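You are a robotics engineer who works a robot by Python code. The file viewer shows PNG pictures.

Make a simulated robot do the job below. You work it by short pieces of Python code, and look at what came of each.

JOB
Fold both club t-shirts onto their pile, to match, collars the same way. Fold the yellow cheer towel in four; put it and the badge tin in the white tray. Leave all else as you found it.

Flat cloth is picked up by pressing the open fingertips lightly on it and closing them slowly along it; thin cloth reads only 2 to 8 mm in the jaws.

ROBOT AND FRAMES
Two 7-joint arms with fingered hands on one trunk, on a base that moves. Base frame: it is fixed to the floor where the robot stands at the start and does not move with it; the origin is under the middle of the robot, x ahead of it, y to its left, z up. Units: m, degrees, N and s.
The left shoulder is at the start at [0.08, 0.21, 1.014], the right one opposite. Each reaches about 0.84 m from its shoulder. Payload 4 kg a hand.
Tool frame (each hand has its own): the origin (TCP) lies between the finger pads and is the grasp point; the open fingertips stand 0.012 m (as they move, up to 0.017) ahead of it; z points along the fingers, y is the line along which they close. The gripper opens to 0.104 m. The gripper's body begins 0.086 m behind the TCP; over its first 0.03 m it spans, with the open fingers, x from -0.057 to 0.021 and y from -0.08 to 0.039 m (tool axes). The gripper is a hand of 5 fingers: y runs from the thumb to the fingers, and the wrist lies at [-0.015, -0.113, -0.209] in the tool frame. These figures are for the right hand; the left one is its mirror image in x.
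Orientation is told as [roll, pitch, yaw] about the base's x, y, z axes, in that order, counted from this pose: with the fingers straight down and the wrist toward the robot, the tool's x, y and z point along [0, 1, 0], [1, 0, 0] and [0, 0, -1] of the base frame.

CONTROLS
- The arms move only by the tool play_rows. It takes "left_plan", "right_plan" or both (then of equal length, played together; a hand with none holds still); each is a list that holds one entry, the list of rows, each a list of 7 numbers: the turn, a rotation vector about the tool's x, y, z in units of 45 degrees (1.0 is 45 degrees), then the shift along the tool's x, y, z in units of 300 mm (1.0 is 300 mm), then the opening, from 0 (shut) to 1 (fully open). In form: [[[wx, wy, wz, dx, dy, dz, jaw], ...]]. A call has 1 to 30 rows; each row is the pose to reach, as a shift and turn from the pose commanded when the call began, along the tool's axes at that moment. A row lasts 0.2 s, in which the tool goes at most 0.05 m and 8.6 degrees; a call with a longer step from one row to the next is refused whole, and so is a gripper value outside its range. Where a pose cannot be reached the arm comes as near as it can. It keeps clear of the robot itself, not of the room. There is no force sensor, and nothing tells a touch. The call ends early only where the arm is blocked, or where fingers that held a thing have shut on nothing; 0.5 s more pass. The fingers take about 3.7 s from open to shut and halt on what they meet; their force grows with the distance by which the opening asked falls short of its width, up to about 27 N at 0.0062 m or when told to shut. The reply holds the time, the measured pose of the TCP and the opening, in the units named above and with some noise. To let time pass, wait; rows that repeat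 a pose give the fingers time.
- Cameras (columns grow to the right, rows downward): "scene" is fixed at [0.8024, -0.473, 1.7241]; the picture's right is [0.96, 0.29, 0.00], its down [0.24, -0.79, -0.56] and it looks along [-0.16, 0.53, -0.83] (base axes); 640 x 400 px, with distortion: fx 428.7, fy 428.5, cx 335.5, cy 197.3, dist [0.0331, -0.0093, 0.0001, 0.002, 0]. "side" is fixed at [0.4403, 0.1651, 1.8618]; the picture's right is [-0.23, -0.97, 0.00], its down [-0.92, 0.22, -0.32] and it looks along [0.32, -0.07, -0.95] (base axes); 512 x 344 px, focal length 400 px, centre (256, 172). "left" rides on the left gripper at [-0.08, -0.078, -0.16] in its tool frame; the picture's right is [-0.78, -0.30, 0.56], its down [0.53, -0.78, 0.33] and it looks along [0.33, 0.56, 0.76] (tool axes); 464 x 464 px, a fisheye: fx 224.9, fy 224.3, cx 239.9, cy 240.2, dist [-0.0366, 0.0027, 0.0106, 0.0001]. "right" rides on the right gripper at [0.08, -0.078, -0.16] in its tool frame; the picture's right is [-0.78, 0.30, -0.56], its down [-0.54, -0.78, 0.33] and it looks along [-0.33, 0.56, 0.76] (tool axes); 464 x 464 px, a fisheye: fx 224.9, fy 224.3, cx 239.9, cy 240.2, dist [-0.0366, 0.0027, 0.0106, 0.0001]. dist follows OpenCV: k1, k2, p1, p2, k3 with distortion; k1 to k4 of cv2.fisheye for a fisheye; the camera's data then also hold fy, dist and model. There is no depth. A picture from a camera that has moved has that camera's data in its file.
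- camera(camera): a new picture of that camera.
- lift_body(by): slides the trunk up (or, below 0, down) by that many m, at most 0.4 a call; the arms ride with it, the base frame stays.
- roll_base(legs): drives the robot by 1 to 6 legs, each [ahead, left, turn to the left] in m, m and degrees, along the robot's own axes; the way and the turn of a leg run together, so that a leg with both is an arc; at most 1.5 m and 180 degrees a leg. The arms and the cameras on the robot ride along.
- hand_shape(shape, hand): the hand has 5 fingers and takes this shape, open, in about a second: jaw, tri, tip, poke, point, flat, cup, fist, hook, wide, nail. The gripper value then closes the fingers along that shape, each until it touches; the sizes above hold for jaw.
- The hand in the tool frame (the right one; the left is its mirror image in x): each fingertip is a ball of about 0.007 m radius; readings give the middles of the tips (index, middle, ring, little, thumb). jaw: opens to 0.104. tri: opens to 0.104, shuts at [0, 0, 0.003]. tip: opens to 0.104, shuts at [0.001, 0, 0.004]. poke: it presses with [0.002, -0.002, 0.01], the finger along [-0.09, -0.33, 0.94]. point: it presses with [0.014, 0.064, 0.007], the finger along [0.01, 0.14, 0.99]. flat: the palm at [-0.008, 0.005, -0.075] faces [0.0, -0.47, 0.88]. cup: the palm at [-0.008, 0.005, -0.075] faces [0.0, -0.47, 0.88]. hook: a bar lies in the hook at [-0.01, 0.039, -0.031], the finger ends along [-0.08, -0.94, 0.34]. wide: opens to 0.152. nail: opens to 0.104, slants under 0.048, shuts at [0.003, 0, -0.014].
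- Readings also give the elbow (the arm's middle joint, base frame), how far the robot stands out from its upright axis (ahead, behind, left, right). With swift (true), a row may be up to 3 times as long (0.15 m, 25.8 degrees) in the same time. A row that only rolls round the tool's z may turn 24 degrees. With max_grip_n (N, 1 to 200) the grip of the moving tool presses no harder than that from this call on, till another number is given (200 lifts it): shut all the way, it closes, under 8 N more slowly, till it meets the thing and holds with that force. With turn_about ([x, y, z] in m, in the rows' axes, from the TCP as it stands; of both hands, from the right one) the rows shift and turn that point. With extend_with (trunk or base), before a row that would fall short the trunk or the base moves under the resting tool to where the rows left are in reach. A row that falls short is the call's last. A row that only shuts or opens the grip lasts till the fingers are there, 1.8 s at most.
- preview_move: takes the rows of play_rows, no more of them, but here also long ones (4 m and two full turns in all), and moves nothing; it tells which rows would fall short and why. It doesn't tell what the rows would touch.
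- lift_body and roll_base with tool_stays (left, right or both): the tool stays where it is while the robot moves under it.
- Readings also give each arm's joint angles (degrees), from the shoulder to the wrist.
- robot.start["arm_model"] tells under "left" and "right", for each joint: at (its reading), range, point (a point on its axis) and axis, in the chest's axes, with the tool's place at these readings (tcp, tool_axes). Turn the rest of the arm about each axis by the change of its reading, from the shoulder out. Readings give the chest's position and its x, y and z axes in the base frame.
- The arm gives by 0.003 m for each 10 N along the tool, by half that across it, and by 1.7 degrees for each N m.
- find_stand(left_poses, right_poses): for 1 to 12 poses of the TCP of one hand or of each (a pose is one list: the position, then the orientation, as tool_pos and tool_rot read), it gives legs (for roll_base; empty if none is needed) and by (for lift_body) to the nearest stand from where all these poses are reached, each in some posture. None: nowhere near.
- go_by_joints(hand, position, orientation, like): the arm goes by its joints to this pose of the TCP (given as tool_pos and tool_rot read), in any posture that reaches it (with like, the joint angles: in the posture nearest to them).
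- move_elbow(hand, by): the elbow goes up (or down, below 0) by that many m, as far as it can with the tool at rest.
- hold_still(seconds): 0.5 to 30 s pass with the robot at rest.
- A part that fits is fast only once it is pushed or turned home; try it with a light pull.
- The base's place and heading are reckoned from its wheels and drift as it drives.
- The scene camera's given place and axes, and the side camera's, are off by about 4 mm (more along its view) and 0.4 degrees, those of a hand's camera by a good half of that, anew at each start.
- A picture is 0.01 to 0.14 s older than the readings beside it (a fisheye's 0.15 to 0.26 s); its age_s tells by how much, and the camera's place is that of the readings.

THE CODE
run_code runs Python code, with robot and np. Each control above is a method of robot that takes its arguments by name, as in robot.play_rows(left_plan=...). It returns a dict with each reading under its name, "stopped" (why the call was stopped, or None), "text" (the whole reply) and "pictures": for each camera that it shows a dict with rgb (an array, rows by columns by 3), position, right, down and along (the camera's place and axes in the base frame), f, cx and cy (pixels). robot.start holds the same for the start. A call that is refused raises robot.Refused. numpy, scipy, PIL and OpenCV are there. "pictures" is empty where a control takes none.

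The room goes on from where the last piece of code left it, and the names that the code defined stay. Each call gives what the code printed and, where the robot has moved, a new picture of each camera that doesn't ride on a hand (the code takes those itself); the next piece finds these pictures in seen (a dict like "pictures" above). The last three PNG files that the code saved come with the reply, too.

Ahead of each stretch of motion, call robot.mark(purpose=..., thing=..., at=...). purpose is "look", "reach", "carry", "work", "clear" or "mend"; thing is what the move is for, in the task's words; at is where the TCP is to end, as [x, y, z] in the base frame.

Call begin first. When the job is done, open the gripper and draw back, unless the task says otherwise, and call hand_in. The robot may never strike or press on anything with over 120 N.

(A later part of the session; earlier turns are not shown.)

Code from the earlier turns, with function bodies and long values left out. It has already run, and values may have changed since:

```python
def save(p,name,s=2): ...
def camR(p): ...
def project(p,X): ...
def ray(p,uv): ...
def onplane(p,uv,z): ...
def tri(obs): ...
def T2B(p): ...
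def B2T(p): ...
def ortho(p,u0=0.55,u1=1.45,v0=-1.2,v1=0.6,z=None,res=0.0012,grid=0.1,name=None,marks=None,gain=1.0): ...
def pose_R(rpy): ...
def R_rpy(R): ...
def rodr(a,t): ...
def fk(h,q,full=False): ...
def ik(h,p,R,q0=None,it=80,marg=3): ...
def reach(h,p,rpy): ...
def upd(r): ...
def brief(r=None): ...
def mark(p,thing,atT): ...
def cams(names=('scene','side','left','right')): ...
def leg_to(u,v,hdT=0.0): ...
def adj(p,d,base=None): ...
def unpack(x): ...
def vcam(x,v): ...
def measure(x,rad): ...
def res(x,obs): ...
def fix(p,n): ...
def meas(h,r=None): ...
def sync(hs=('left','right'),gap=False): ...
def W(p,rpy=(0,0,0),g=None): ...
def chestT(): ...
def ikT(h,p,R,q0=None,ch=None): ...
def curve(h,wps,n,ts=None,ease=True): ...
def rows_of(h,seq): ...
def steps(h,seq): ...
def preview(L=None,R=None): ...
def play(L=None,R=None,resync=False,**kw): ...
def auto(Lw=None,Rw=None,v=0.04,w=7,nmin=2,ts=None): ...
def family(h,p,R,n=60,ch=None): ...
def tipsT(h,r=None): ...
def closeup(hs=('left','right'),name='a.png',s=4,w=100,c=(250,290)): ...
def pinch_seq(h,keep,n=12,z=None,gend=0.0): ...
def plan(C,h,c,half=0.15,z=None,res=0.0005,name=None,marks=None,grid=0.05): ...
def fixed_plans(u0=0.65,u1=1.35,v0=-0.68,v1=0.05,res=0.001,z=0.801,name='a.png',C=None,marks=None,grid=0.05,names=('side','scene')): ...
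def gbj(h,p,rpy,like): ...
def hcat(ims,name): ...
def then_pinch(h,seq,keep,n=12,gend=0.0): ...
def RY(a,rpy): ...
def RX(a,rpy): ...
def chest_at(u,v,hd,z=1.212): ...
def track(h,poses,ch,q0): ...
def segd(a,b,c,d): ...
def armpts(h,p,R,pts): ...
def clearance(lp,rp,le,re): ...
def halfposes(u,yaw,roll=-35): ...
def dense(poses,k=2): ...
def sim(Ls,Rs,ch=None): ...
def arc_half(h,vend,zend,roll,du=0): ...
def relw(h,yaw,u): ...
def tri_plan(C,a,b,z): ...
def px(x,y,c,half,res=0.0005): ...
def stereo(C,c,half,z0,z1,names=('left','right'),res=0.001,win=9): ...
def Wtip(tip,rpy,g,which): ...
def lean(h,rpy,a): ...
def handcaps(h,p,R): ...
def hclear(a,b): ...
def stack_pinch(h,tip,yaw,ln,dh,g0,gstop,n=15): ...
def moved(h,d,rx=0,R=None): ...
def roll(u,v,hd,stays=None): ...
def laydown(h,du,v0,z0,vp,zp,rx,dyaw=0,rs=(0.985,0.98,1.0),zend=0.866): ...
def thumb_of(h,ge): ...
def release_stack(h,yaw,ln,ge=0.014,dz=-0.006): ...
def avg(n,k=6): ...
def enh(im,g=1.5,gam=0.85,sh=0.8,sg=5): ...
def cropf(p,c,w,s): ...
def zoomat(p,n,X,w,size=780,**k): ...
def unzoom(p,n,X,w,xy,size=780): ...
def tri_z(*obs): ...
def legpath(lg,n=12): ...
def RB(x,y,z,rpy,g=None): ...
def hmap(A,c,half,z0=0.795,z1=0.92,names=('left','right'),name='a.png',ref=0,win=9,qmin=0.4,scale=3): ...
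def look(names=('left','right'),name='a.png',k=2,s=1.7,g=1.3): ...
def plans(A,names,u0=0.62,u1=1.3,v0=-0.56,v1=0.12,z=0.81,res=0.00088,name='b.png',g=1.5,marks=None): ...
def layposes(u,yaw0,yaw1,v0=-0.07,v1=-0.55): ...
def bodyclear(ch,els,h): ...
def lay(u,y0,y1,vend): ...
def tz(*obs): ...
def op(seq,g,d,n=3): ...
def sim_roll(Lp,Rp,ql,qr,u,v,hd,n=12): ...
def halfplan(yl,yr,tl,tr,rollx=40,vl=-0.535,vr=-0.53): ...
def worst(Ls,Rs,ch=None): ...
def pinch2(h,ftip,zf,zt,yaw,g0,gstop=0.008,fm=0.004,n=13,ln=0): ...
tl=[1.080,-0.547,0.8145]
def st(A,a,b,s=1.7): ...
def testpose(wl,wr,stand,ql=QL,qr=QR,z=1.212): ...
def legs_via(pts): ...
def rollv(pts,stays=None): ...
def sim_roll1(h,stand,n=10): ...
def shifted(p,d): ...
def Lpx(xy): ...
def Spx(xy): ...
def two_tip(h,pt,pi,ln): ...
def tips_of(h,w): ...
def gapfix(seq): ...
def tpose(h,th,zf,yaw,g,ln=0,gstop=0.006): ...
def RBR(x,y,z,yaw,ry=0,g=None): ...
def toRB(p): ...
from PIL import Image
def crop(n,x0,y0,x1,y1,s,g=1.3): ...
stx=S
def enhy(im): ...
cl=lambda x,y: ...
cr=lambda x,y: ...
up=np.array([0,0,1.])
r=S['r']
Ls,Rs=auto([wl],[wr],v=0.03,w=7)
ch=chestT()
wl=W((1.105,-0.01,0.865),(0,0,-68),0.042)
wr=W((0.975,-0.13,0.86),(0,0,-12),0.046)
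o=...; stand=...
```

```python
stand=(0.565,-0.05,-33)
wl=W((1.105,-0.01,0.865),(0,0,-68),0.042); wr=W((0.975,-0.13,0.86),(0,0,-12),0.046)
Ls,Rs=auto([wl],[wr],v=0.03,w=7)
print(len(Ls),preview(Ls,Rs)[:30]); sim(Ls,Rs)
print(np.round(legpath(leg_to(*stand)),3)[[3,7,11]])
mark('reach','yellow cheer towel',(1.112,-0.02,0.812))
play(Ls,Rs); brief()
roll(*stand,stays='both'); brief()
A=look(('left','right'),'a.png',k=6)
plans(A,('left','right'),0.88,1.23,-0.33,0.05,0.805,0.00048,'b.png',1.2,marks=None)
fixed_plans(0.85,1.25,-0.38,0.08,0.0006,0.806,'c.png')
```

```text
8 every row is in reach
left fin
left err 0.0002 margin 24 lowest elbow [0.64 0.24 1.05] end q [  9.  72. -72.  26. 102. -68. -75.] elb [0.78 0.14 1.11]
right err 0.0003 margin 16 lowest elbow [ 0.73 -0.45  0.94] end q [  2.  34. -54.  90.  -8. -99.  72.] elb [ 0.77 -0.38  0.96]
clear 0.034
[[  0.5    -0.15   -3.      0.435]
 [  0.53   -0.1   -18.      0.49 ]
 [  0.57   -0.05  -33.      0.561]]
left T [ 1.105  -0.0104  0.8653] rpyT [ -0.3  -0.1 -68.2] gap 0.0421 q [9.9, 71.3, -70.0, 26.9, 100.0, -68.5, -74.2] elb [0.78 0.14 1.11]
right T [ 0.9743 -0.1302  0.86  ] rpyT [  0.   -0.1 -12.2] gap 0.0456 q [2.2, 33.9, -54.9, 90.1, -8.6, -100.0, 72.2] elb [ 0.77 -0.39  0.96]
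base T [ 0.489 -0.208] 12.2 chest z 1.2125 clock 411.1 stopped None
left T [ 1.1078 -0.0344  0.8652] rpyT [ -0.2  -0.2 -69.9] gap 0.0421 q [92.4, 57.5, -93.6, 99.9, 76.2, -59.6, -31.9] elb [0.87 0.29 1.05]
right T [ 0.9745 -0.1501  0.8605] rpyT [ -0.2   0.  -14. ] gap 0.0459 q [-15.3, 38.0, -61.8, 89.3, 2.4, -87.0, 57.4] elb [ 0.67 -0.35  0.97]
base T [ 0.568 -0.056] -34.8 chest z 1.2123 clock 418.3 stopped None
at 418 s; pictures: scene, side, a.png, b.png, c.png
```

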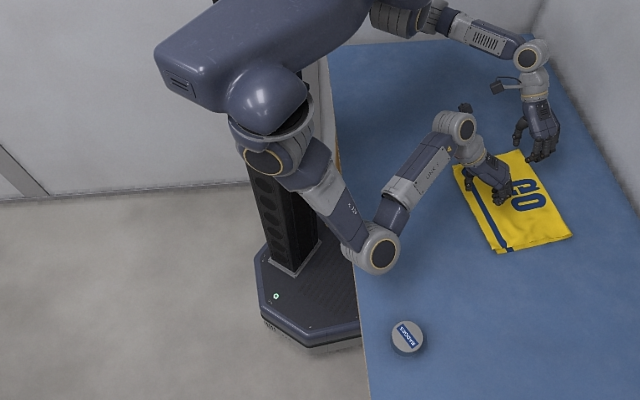

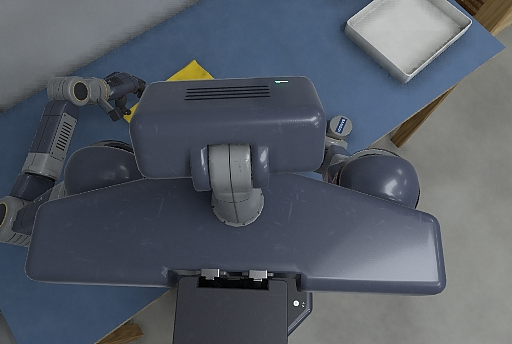

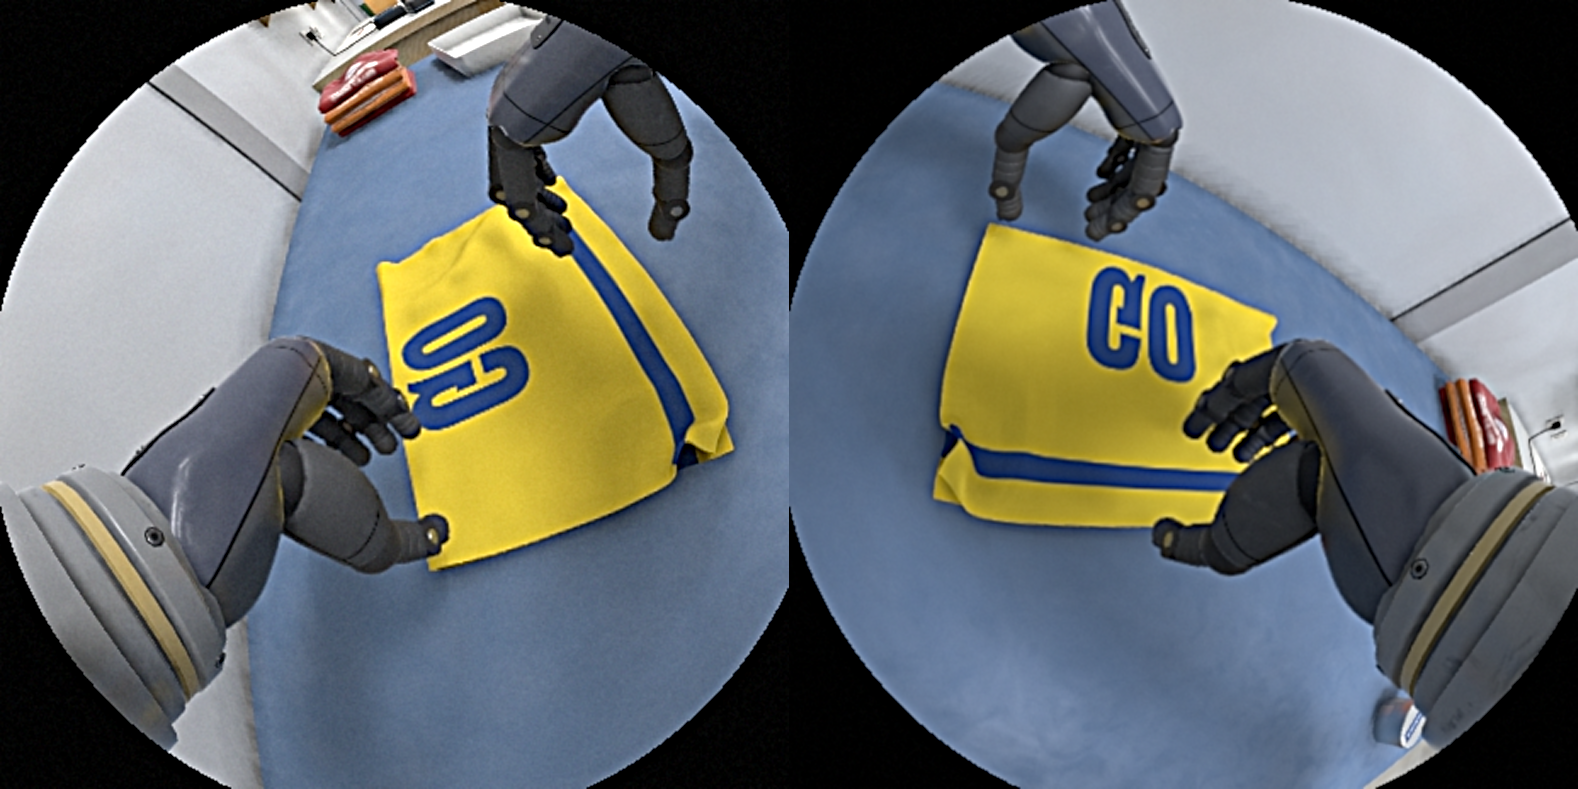

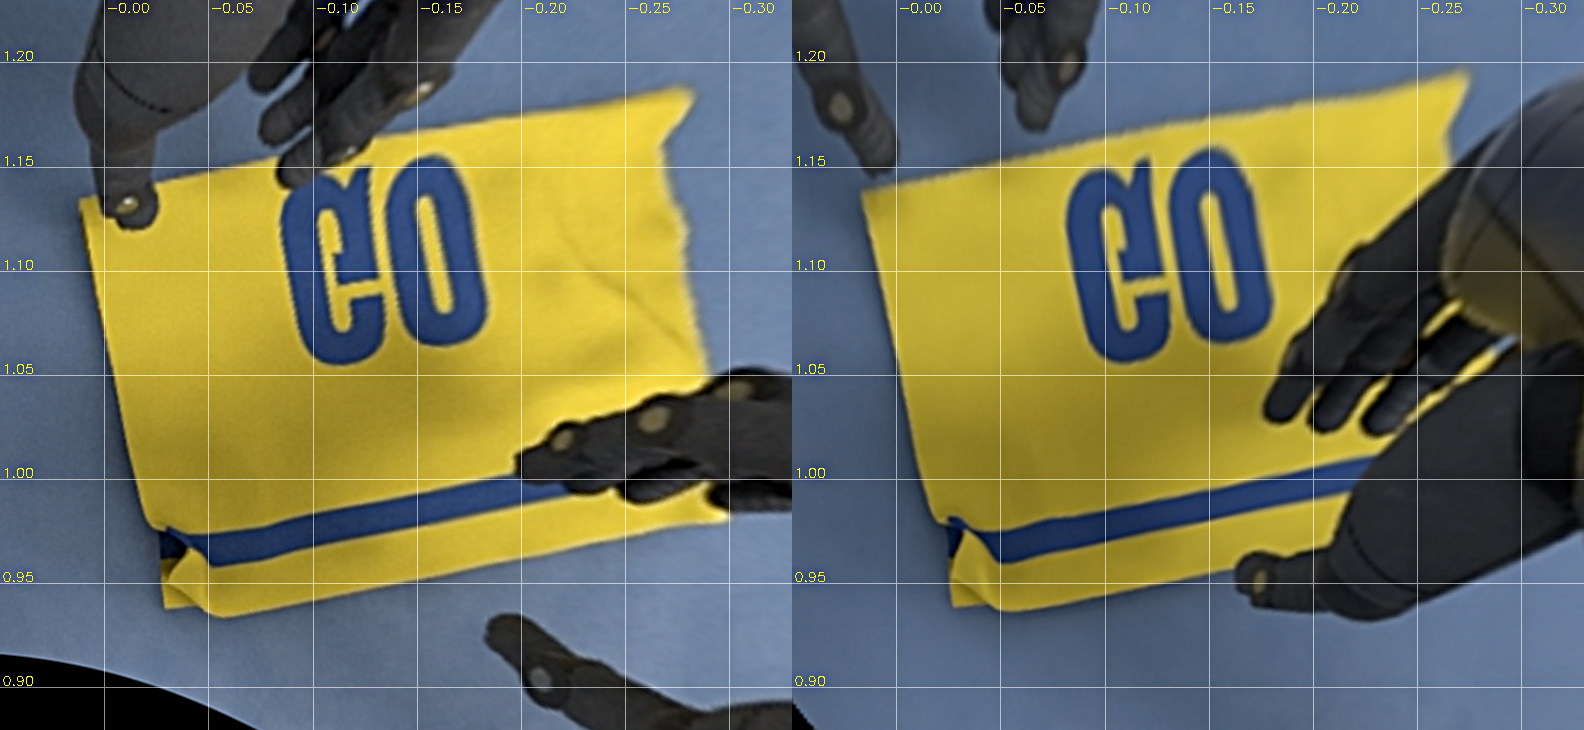

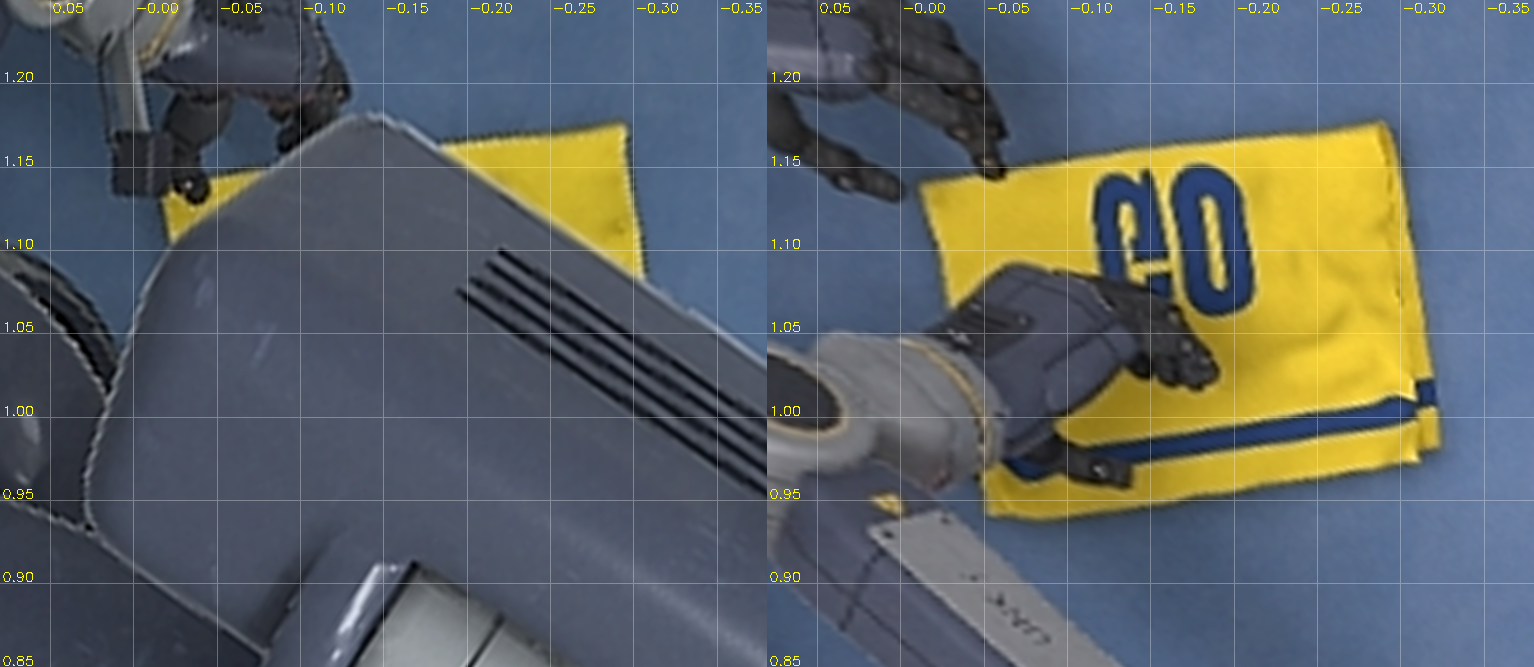

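```python
Image.fromarray(np.hstack([crop('left',375,225,445,295,12),crop('right',70,235,140,305,12)])).save('a.png')
Image.fromarray(np.hstack([crop('left',225,290,295,360,12),crop('right',85,100,155,170,12)])).save('b.png')
```

```text
at 418 s; pictures: a.png, b.png
```

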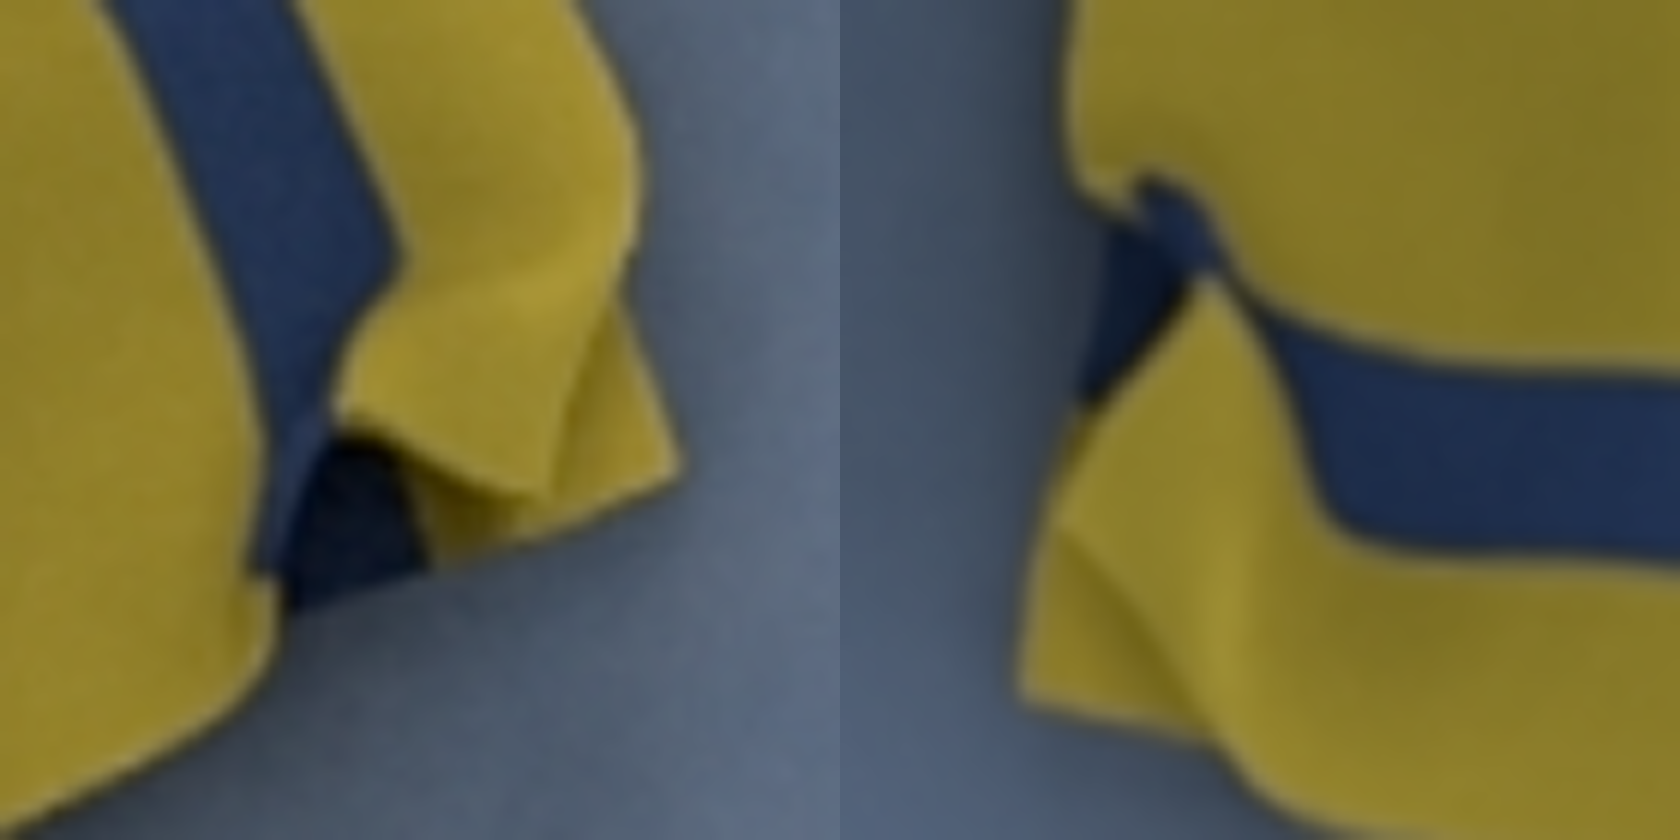

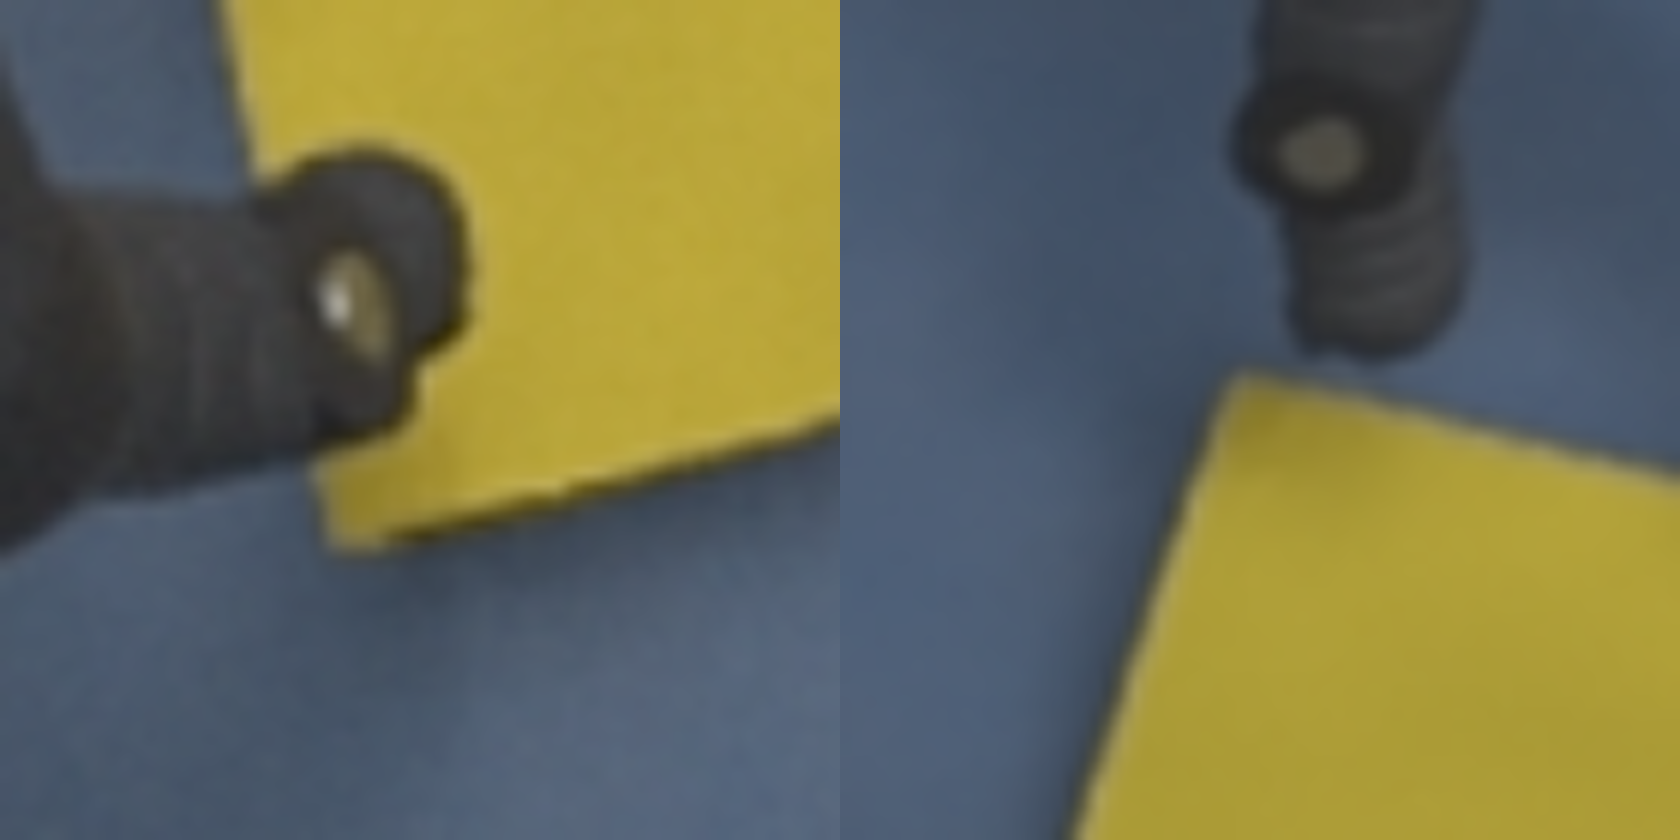

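```python
c1=lambda x,y:(375+x/12,225+y/12); c2=lambda x,y:(70+(x-840)/12,235+y/12)
print('C4',stx(c1(685,470),c2(1017,700)))
print('C1',stx(c1(550,497),c2(1058,520)))
print('arch top',stx(c1(335,420),c2(1207,272)))
print('stripe far',stx(c1(250,572),c2(1135,185)))
print('bot stripe near',stx(c1(432,572),c2(1080,405)))
c3=lambda x,y:(225+x/12,290+y/12); c4=lambda x,y:(85+(x-840)/12,100+y/12)
print('FL',stx(c3(330,548),c4(1237,372)))
print('FR',st(A,(378,263),(1277,318)))
for g0 in (0.036,0.044):
    s=pinch2('right',(0.965,-0.055),0.809,0.8055,-42,g0)
    for w in s[:3]+s[-3:]: print(np.round(w[0],4),round(w[2],4),np.round(tips_of('right',w)[[0,1,3]],4).tolist())
    print(len(s),[round(w[2],4) for w in s])
```

```text
C4 (array([ 0.938, -0.028,  0.807]), array([0.2, 0.2]))
C1 (array([ 0.952, -0.028,  0.812]), array([0.2, 0.1]))
arch top (array([ 0.971, -0.035,  0.825]), array([0.1, 0.1]))
stripe far (array([ 0.978, -0.027,  0.816]), array([0.8, 0.7]))
bot stripe near (array([ 0.962, -0.026,  0.805]), array([0.4, 0.4]))
FL (array([1.129, 0.013, 0.814]), array([0.4, 0.3]))
FR (array([ 1.169, -0.255,  0.825]), array([0.1, 0.1]))
[ 0.9455 -0.0374  0.8107] 0.036 [[0.969, -0.0505, 0.809], [0.9576, -0.0632, 0.809], [0.9264, -0.0203, 0.8055]]
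[ 0.9463 -0.0381  0.8107] 0.0332 [[0.9688, -0.0503, 0.809], [0.9574, -0.063, 0.809], [0.9283, -0.0219, 0.8055]]
[ 0.9471 -0.0389  0.8107] 0.0305 [[0.9686, -0.0501, 0.809], [0.9572, -0.0628, 0.809], [0.9301, -0.0236, 0.8055]]
[ 0.9529 -0.0441  0.8107] 0.0028 [[0.9644, -0.0464, 0.8085], [0.953, -0.059, 0.8085], [0.9465, -0.0383, 0.806]]
[ 0.9527 -0.0439  0.8107] 0.0 [[0.9631, -0.0452, 0.8082], [0.9517, -0.0579, 0.8082], [0.9473, -0.0391, 0.8062]]
[ 0.9527 -0.0439  0.8107] 0.0 [[0.9631, -0.0452, 0.8082], [0.9517, -0.0579, 0.8082], [0.9473, -0.0391, 0.8062]]
15 [0.036, 0.0332, 0.0305, 0.0277, 0.0249, 0.0222, 0.0194, 0.0166, 0.0138, 0.0111, 0.0083, 0.0055, 0.0028, 0.0, 0.0]
[ 0.9425 -0.0348  0.8107] 0.044 [[0.969, -0.0505, 0.809], [0.9576, -0.0632, 0.809], [0.9205, -0.0149, 0.8055]]
[ 0.9436 -0.0357  0.8107] 0.0406 [[0.9688, -0.0503, 0.809], [0.9574, -0.063, 0.809], [0.9228, -0.017, 0.8055]]
[ 0.9446 -0.0366  0.8107] 0.0372 [[0.9686, -0.0501, 0.809], [0.9572, -0.0628, 0.809], [0.9251, -0.019, 0.8055]]
[ 0.9529 -0.0441  0.8107] 0.0034 [[0.9646, -0.0466, 0.8086], [0.9532, -0.0592, 0.8086], [0.9463, -0.0381, 0.8059]]
[ 0.9527 -0.0439  0.8107] 0.0 [[0.9631, -0.0452, 0.8082], [0.9517, -0.0579, 0.8082], [0.9473, -0.0391, 0.8062]]
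[ 0.9527 -0.0439  0.8107] 0.0 [[0.9631, -0.0452, 0.8082], [0.9517, -0.0579, 0.8082], [0.9473, -0.0391, 0.8062]]
15 [0.044, 0.0406, 0.0372, 0.0338, 0.0305, 0.0271, 0.0237, 0.0203, 0.0169, 0.0135, 0.0102, 0.0068, 0.0034, 0.0, 0.0]
at 418 s; pictures: none, as the robot has not moved
```

```python
yl,yr=-102,-46
def dirv(y): return np.array([np.cos(np.radians(y)),np.sin(np.radians(y))])
thL=np.array([1.116,0.004]); thR=np.array([0.9415,-0.0315]); g0=0.037
fL=thL+dirv(yl)*(g0+0.016); fR=thR+dirv(yr)*(g0+0.016)
PL=pinch2('left',fL,0.8085,0.8072,yl,g0,gstop=0.009,fm=0.003,n=9)
PR=pinch2('right',fR,0.8085,0.8052,yr,g0,gstop=0.009,fm=0.003,n=9)
PLf=gapfix(PL); PRf=gapfix(PR)
print([round(w[2],4) for w in PL],[round(w[2],4) for w in PLf])
for h,P in (('left',PLf),('right',PRf)):
    for w in (P[0],P[4],P[-1]): print(h,np.round(w[0],4),round(w[2],4),np.round(tips_of(h,w)[[0,1,3]],4).tolist())
hov=lambda w,dz:(w[0]+up*dz,w[1],w[2])
Ls,Rs=auto([hov(PL[0],0.035),hov(PL[0],0.016)],[hov(PR[0],0.035),hov(PR[0],0.016)],v=0.025,w=7)
print(len(Ls),preview(Ls+PLf,Rs+PRf)[:30]); sim(Ls+PLf,Rs+PRf); print(np.round(worst(Ls+PLf,Rs+PRf),3)[:,1:].T)
```

```text
[0.037, 0.0329, 0.0288, 0.0247, 0.0206, 0.0164, 0.0123, 0.0082, 0.0041, 0.0, 0.0] [0.037, 0.0329, 0.0288, 0.0247, 0.0206, 0.0164, 0.013, 0.013, 0.0, 0.0, 0.0]
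left [ 1.1105 -0.0218  0.8113] 0.037 [[1.0991, -0.0466, 0.8085], [1.1157, -0.0501, 0.8085], [1.116, 0.004, 0.8072]]
left [ 1.1091 -0.0284  0.8113] 0.0206 [[1.0994, -0.0453, 0.8085], [1.116, -0.0488, 0.8085], [1.1129, -0.0108, 0.8072]]
left [ 1.1083 -0.0324  0.8113] 0.0 [[1.1007, -0.0393, 0.8081], [1.1173, -0.0428, 0.8081], [1.1099, -0.0249, 0.8076]]
right [ 0.9597 -0.0504  0.8103] 0.037 [[0.9826, -0.0655, 0.8085], [0.9704, -0.0773, 0.8085], [0.9416, -0.0316, 0.8052]]
right [ 0.9645 -0.0553  0.8103] 0.0206 [[0.9817, -0.0645, 0.8085], [0.9695, -0.0763, 0.8085], [0.9521, -0.0425, 0.8052]]
right [ 0.9672 -0.0581  0.8103] 0.0 [[0.9775, -0.0601, 0.8077], [0.9652, -0.0719, 0.8077], [0.9621, -0.0528, 0.806]]
8 every row is in reach
left fin
left err 0.0000 margin 15 lowest elbow [0.91 0.27 1.04] end q [ 82.  55. -90.  77.  97. -71. -80.] elb [0.91 0.27 1.04]
right err 0.0001 margin 10 lowest elbow [ 0.68 -0.34  0.97] end q [ -52.   46.  -56.   57.   -9. -100.  104.] elb [ 0.72 -0.23  1.  ]
clear 0.044
[[0.054 0.049 0.047 0.046 0.047 0.048 0.046 0.046 0.046 0.045 0.045 0.044
  0.044 0.045 0.045 0.047 0.047 0.047 0.047]
 [3.    3.    3.    3.    3.    3.    3.    3.    3.    3.    3.    3.
  3.    3.    3.    3.    3.    3.    3.   ]
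 [3.    3.    3.    3.    3.    3.    3.    3.    3.    3.    3.    3.
  3.    3.    3.    3.    3.    3.    3.   ]]
at 418 s; pictures: scene, side
```

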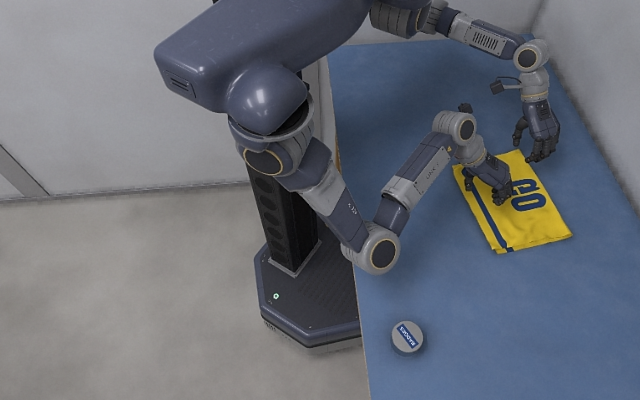

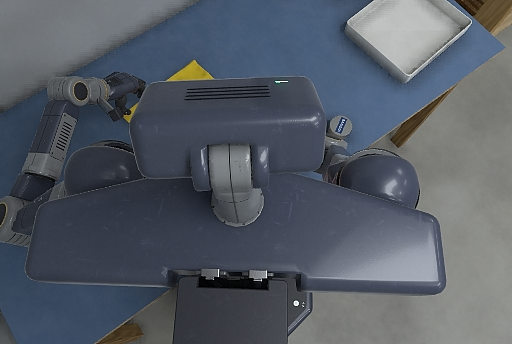

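```python
mark('reach','yellow cheer towel',PL[0][0])
play(Ls,Rs); brief()
print(tipsT('left')[[0,1,4]].round(4)); print(tipsT('right')[[0,1,4]].round(4))
A=look(('left','right'),'a.png',k=6)
plans(A,('left','right'),0.90,1.17,-0.13,0.06,0.807,0.00028,'b.png',1.2,marks=None)
```

```text
left T [ 1.1115 -0.0227  0.8272] rpyT [-1.000e-01 -2.600e+00 -1.016e+02] gap 0.0365 q [83.2, 56.9, -89.4, 79.5, 95.8, -72.7, -77.0] elb [0.9  0.27 1.05]
right T [ 0.9601 -0.0512  0.8264] rpyT [  0.1  -4.4 -46. ] gap 0.0375 q [-50.9, 45.9, -52.2, 61.1, -6.1, -102.4, 100.3] elb [ 0.72 -0.23  1.  ]
base T [ 0.568 -0.056] -34.8 chest z 1.2133 clock 421.0 stopped None
[[ 1.1002 -0.0477  0.8244]
 [ 1.1172 -0.0503  0.8244]
 [ 1.1163  0.0034  0.8233]]
[[ 0.9817 -0.0652  0.824 ]
 [ 0.9703 -0.0776  0.8235]
 [ 0.9422 -0.0331  0.8222]]
at 421 s; pictures: scene, side, a.png, b.png
```

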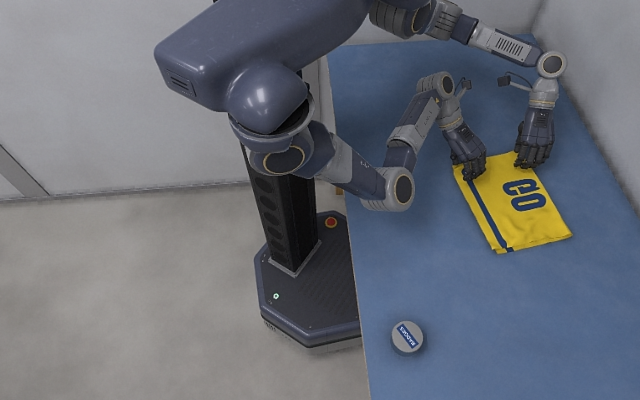

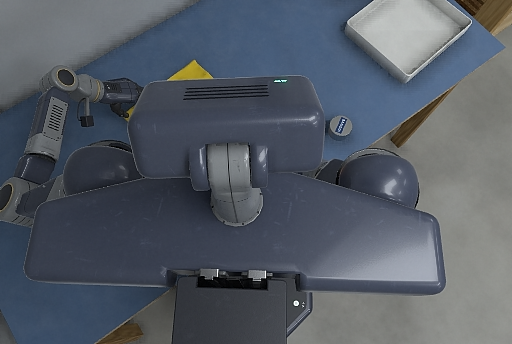

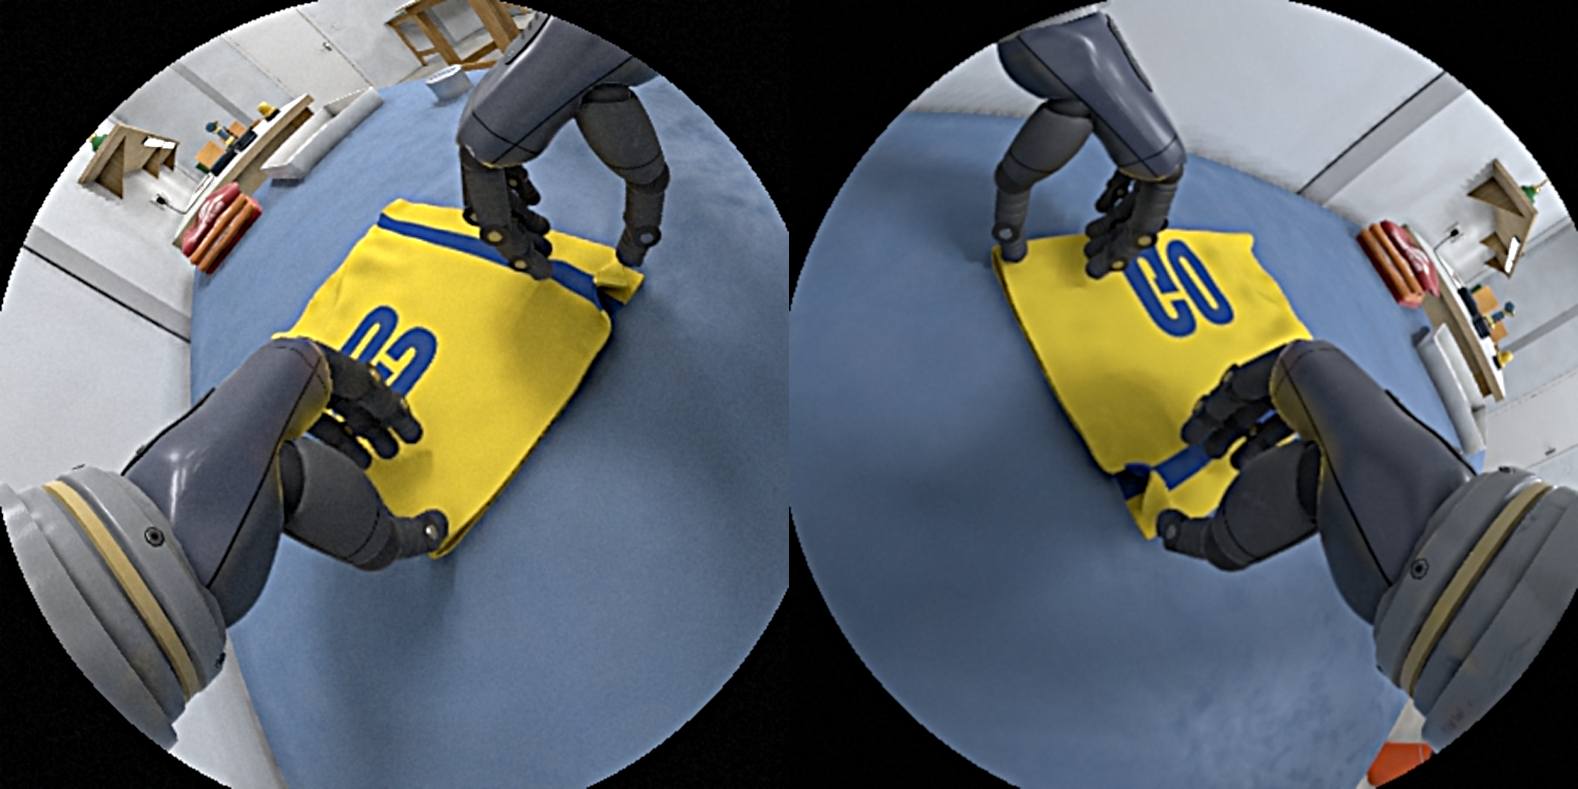

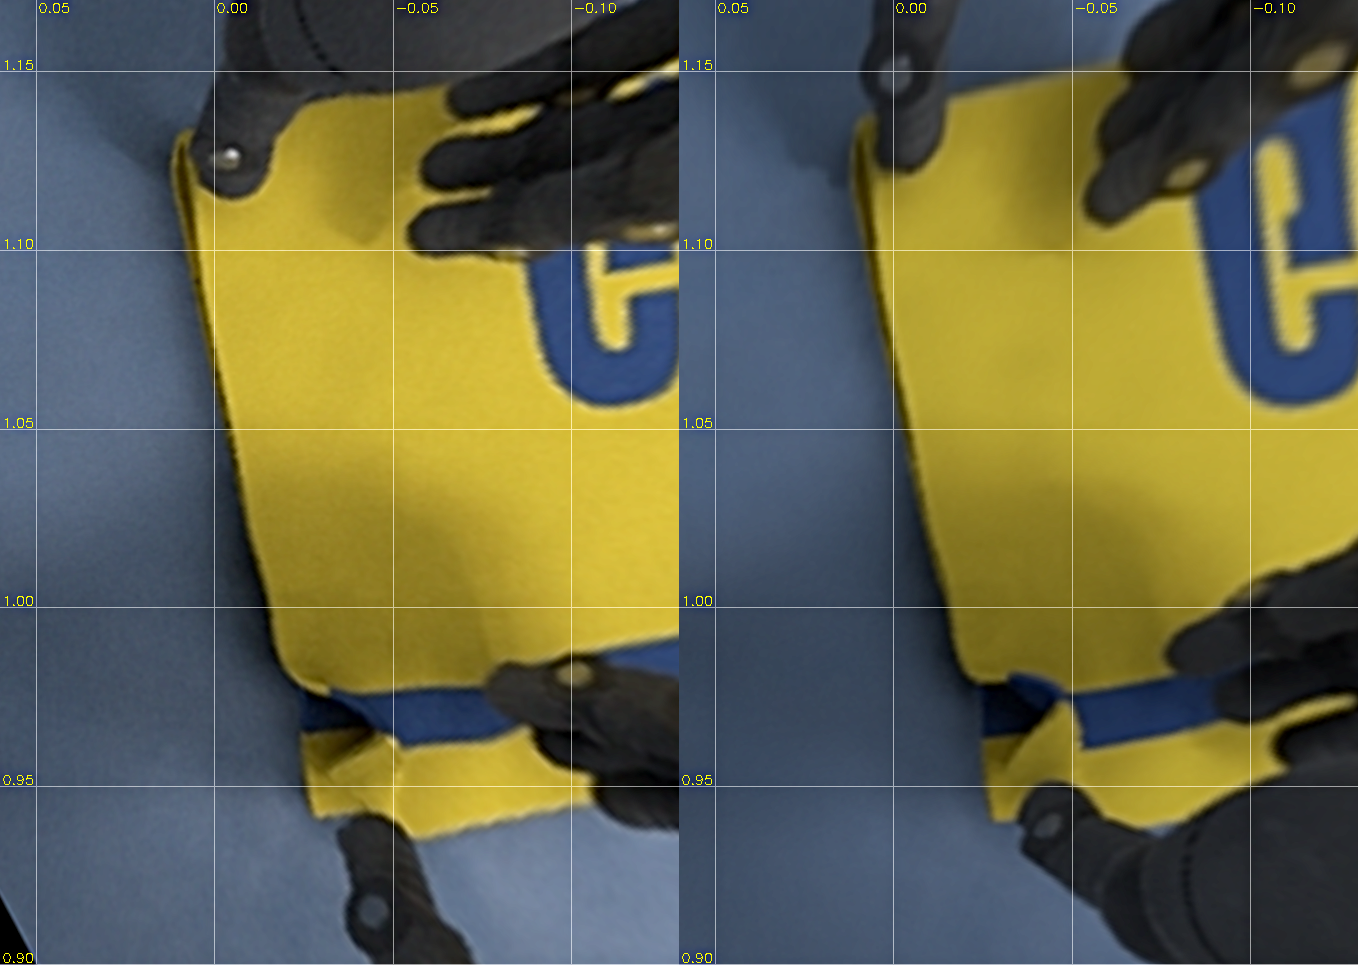

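```python
thR=np.array([0.9435,-0.0305]); fR=thR+dirv(yr)*(g0+0.016)
PR=pinch2('right',fR,0.8085,0.8052,yr,g0,gstop=0.009,fm=0.003,n=9); PRf=gapfix(PR)
Ls=[hov(PL[0],0.009),hov(PL[0],0.003),PL[0]]+PLf[1:]
Rs=[hov(PR[0],0.009),hov(PR[0],0.003),PR[0]]+PRf[1:]
mark('reach','yellow cheer towel',PLf[-1][0])
play(Ls,Rs); brief()
print(tipsT('left')[[0,1,4]].round(4)); print(tipsT('right')[[0,1,4]].round(4))
A=look(('left','right'),'a.png',k=6)
Image.fromarray(np.hstack([crop('left',200,220,310,330,7),crop('right',100,90,210,200,7)])).save('b.png')
Image.fromarray(np.hstack([crop('left',280,100,390,210,7),crop('right',160,220,270,330,7)])).save('c.png')
```

```text
left T [ 1.1083 -0.034   0.8133] rpyT [ 1.000e-01 -5.400e+00 -1.022e+02] gap 0.0054 q [82.6, 54.7, -89.9, 77.2, 97.4, -71.3, -80.4] elb [0.9  0.26 1.04]
right T [ 0.9701 -0.0587  0.8113] rpyT [  0.1 -10.1 -45.9] gap 0.0043 q [-52.4, 45.6, -54.4, 56.4, -10.1, -100.0, 102.9] elb [ 0.71 -0.23  0.99]
base T [ 0.568 -0.056] -34.8 chest z 1.2123 clock 424.7 stopped None
[[ 1.096  -0.0423  0.8111]
 [ 1.1171 -0.0468  0.8119]
 [ 1.1076 -0.0329  0.8142]]
[[ 0.9833 -0.0606  0.809 ]
 [ 0.9684 -0.0724  0.8099]
 [ 0.9702 -0.0557  0.8105]]
at 425 s; pictures: scene, side, a.png, b.png, c.png
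```

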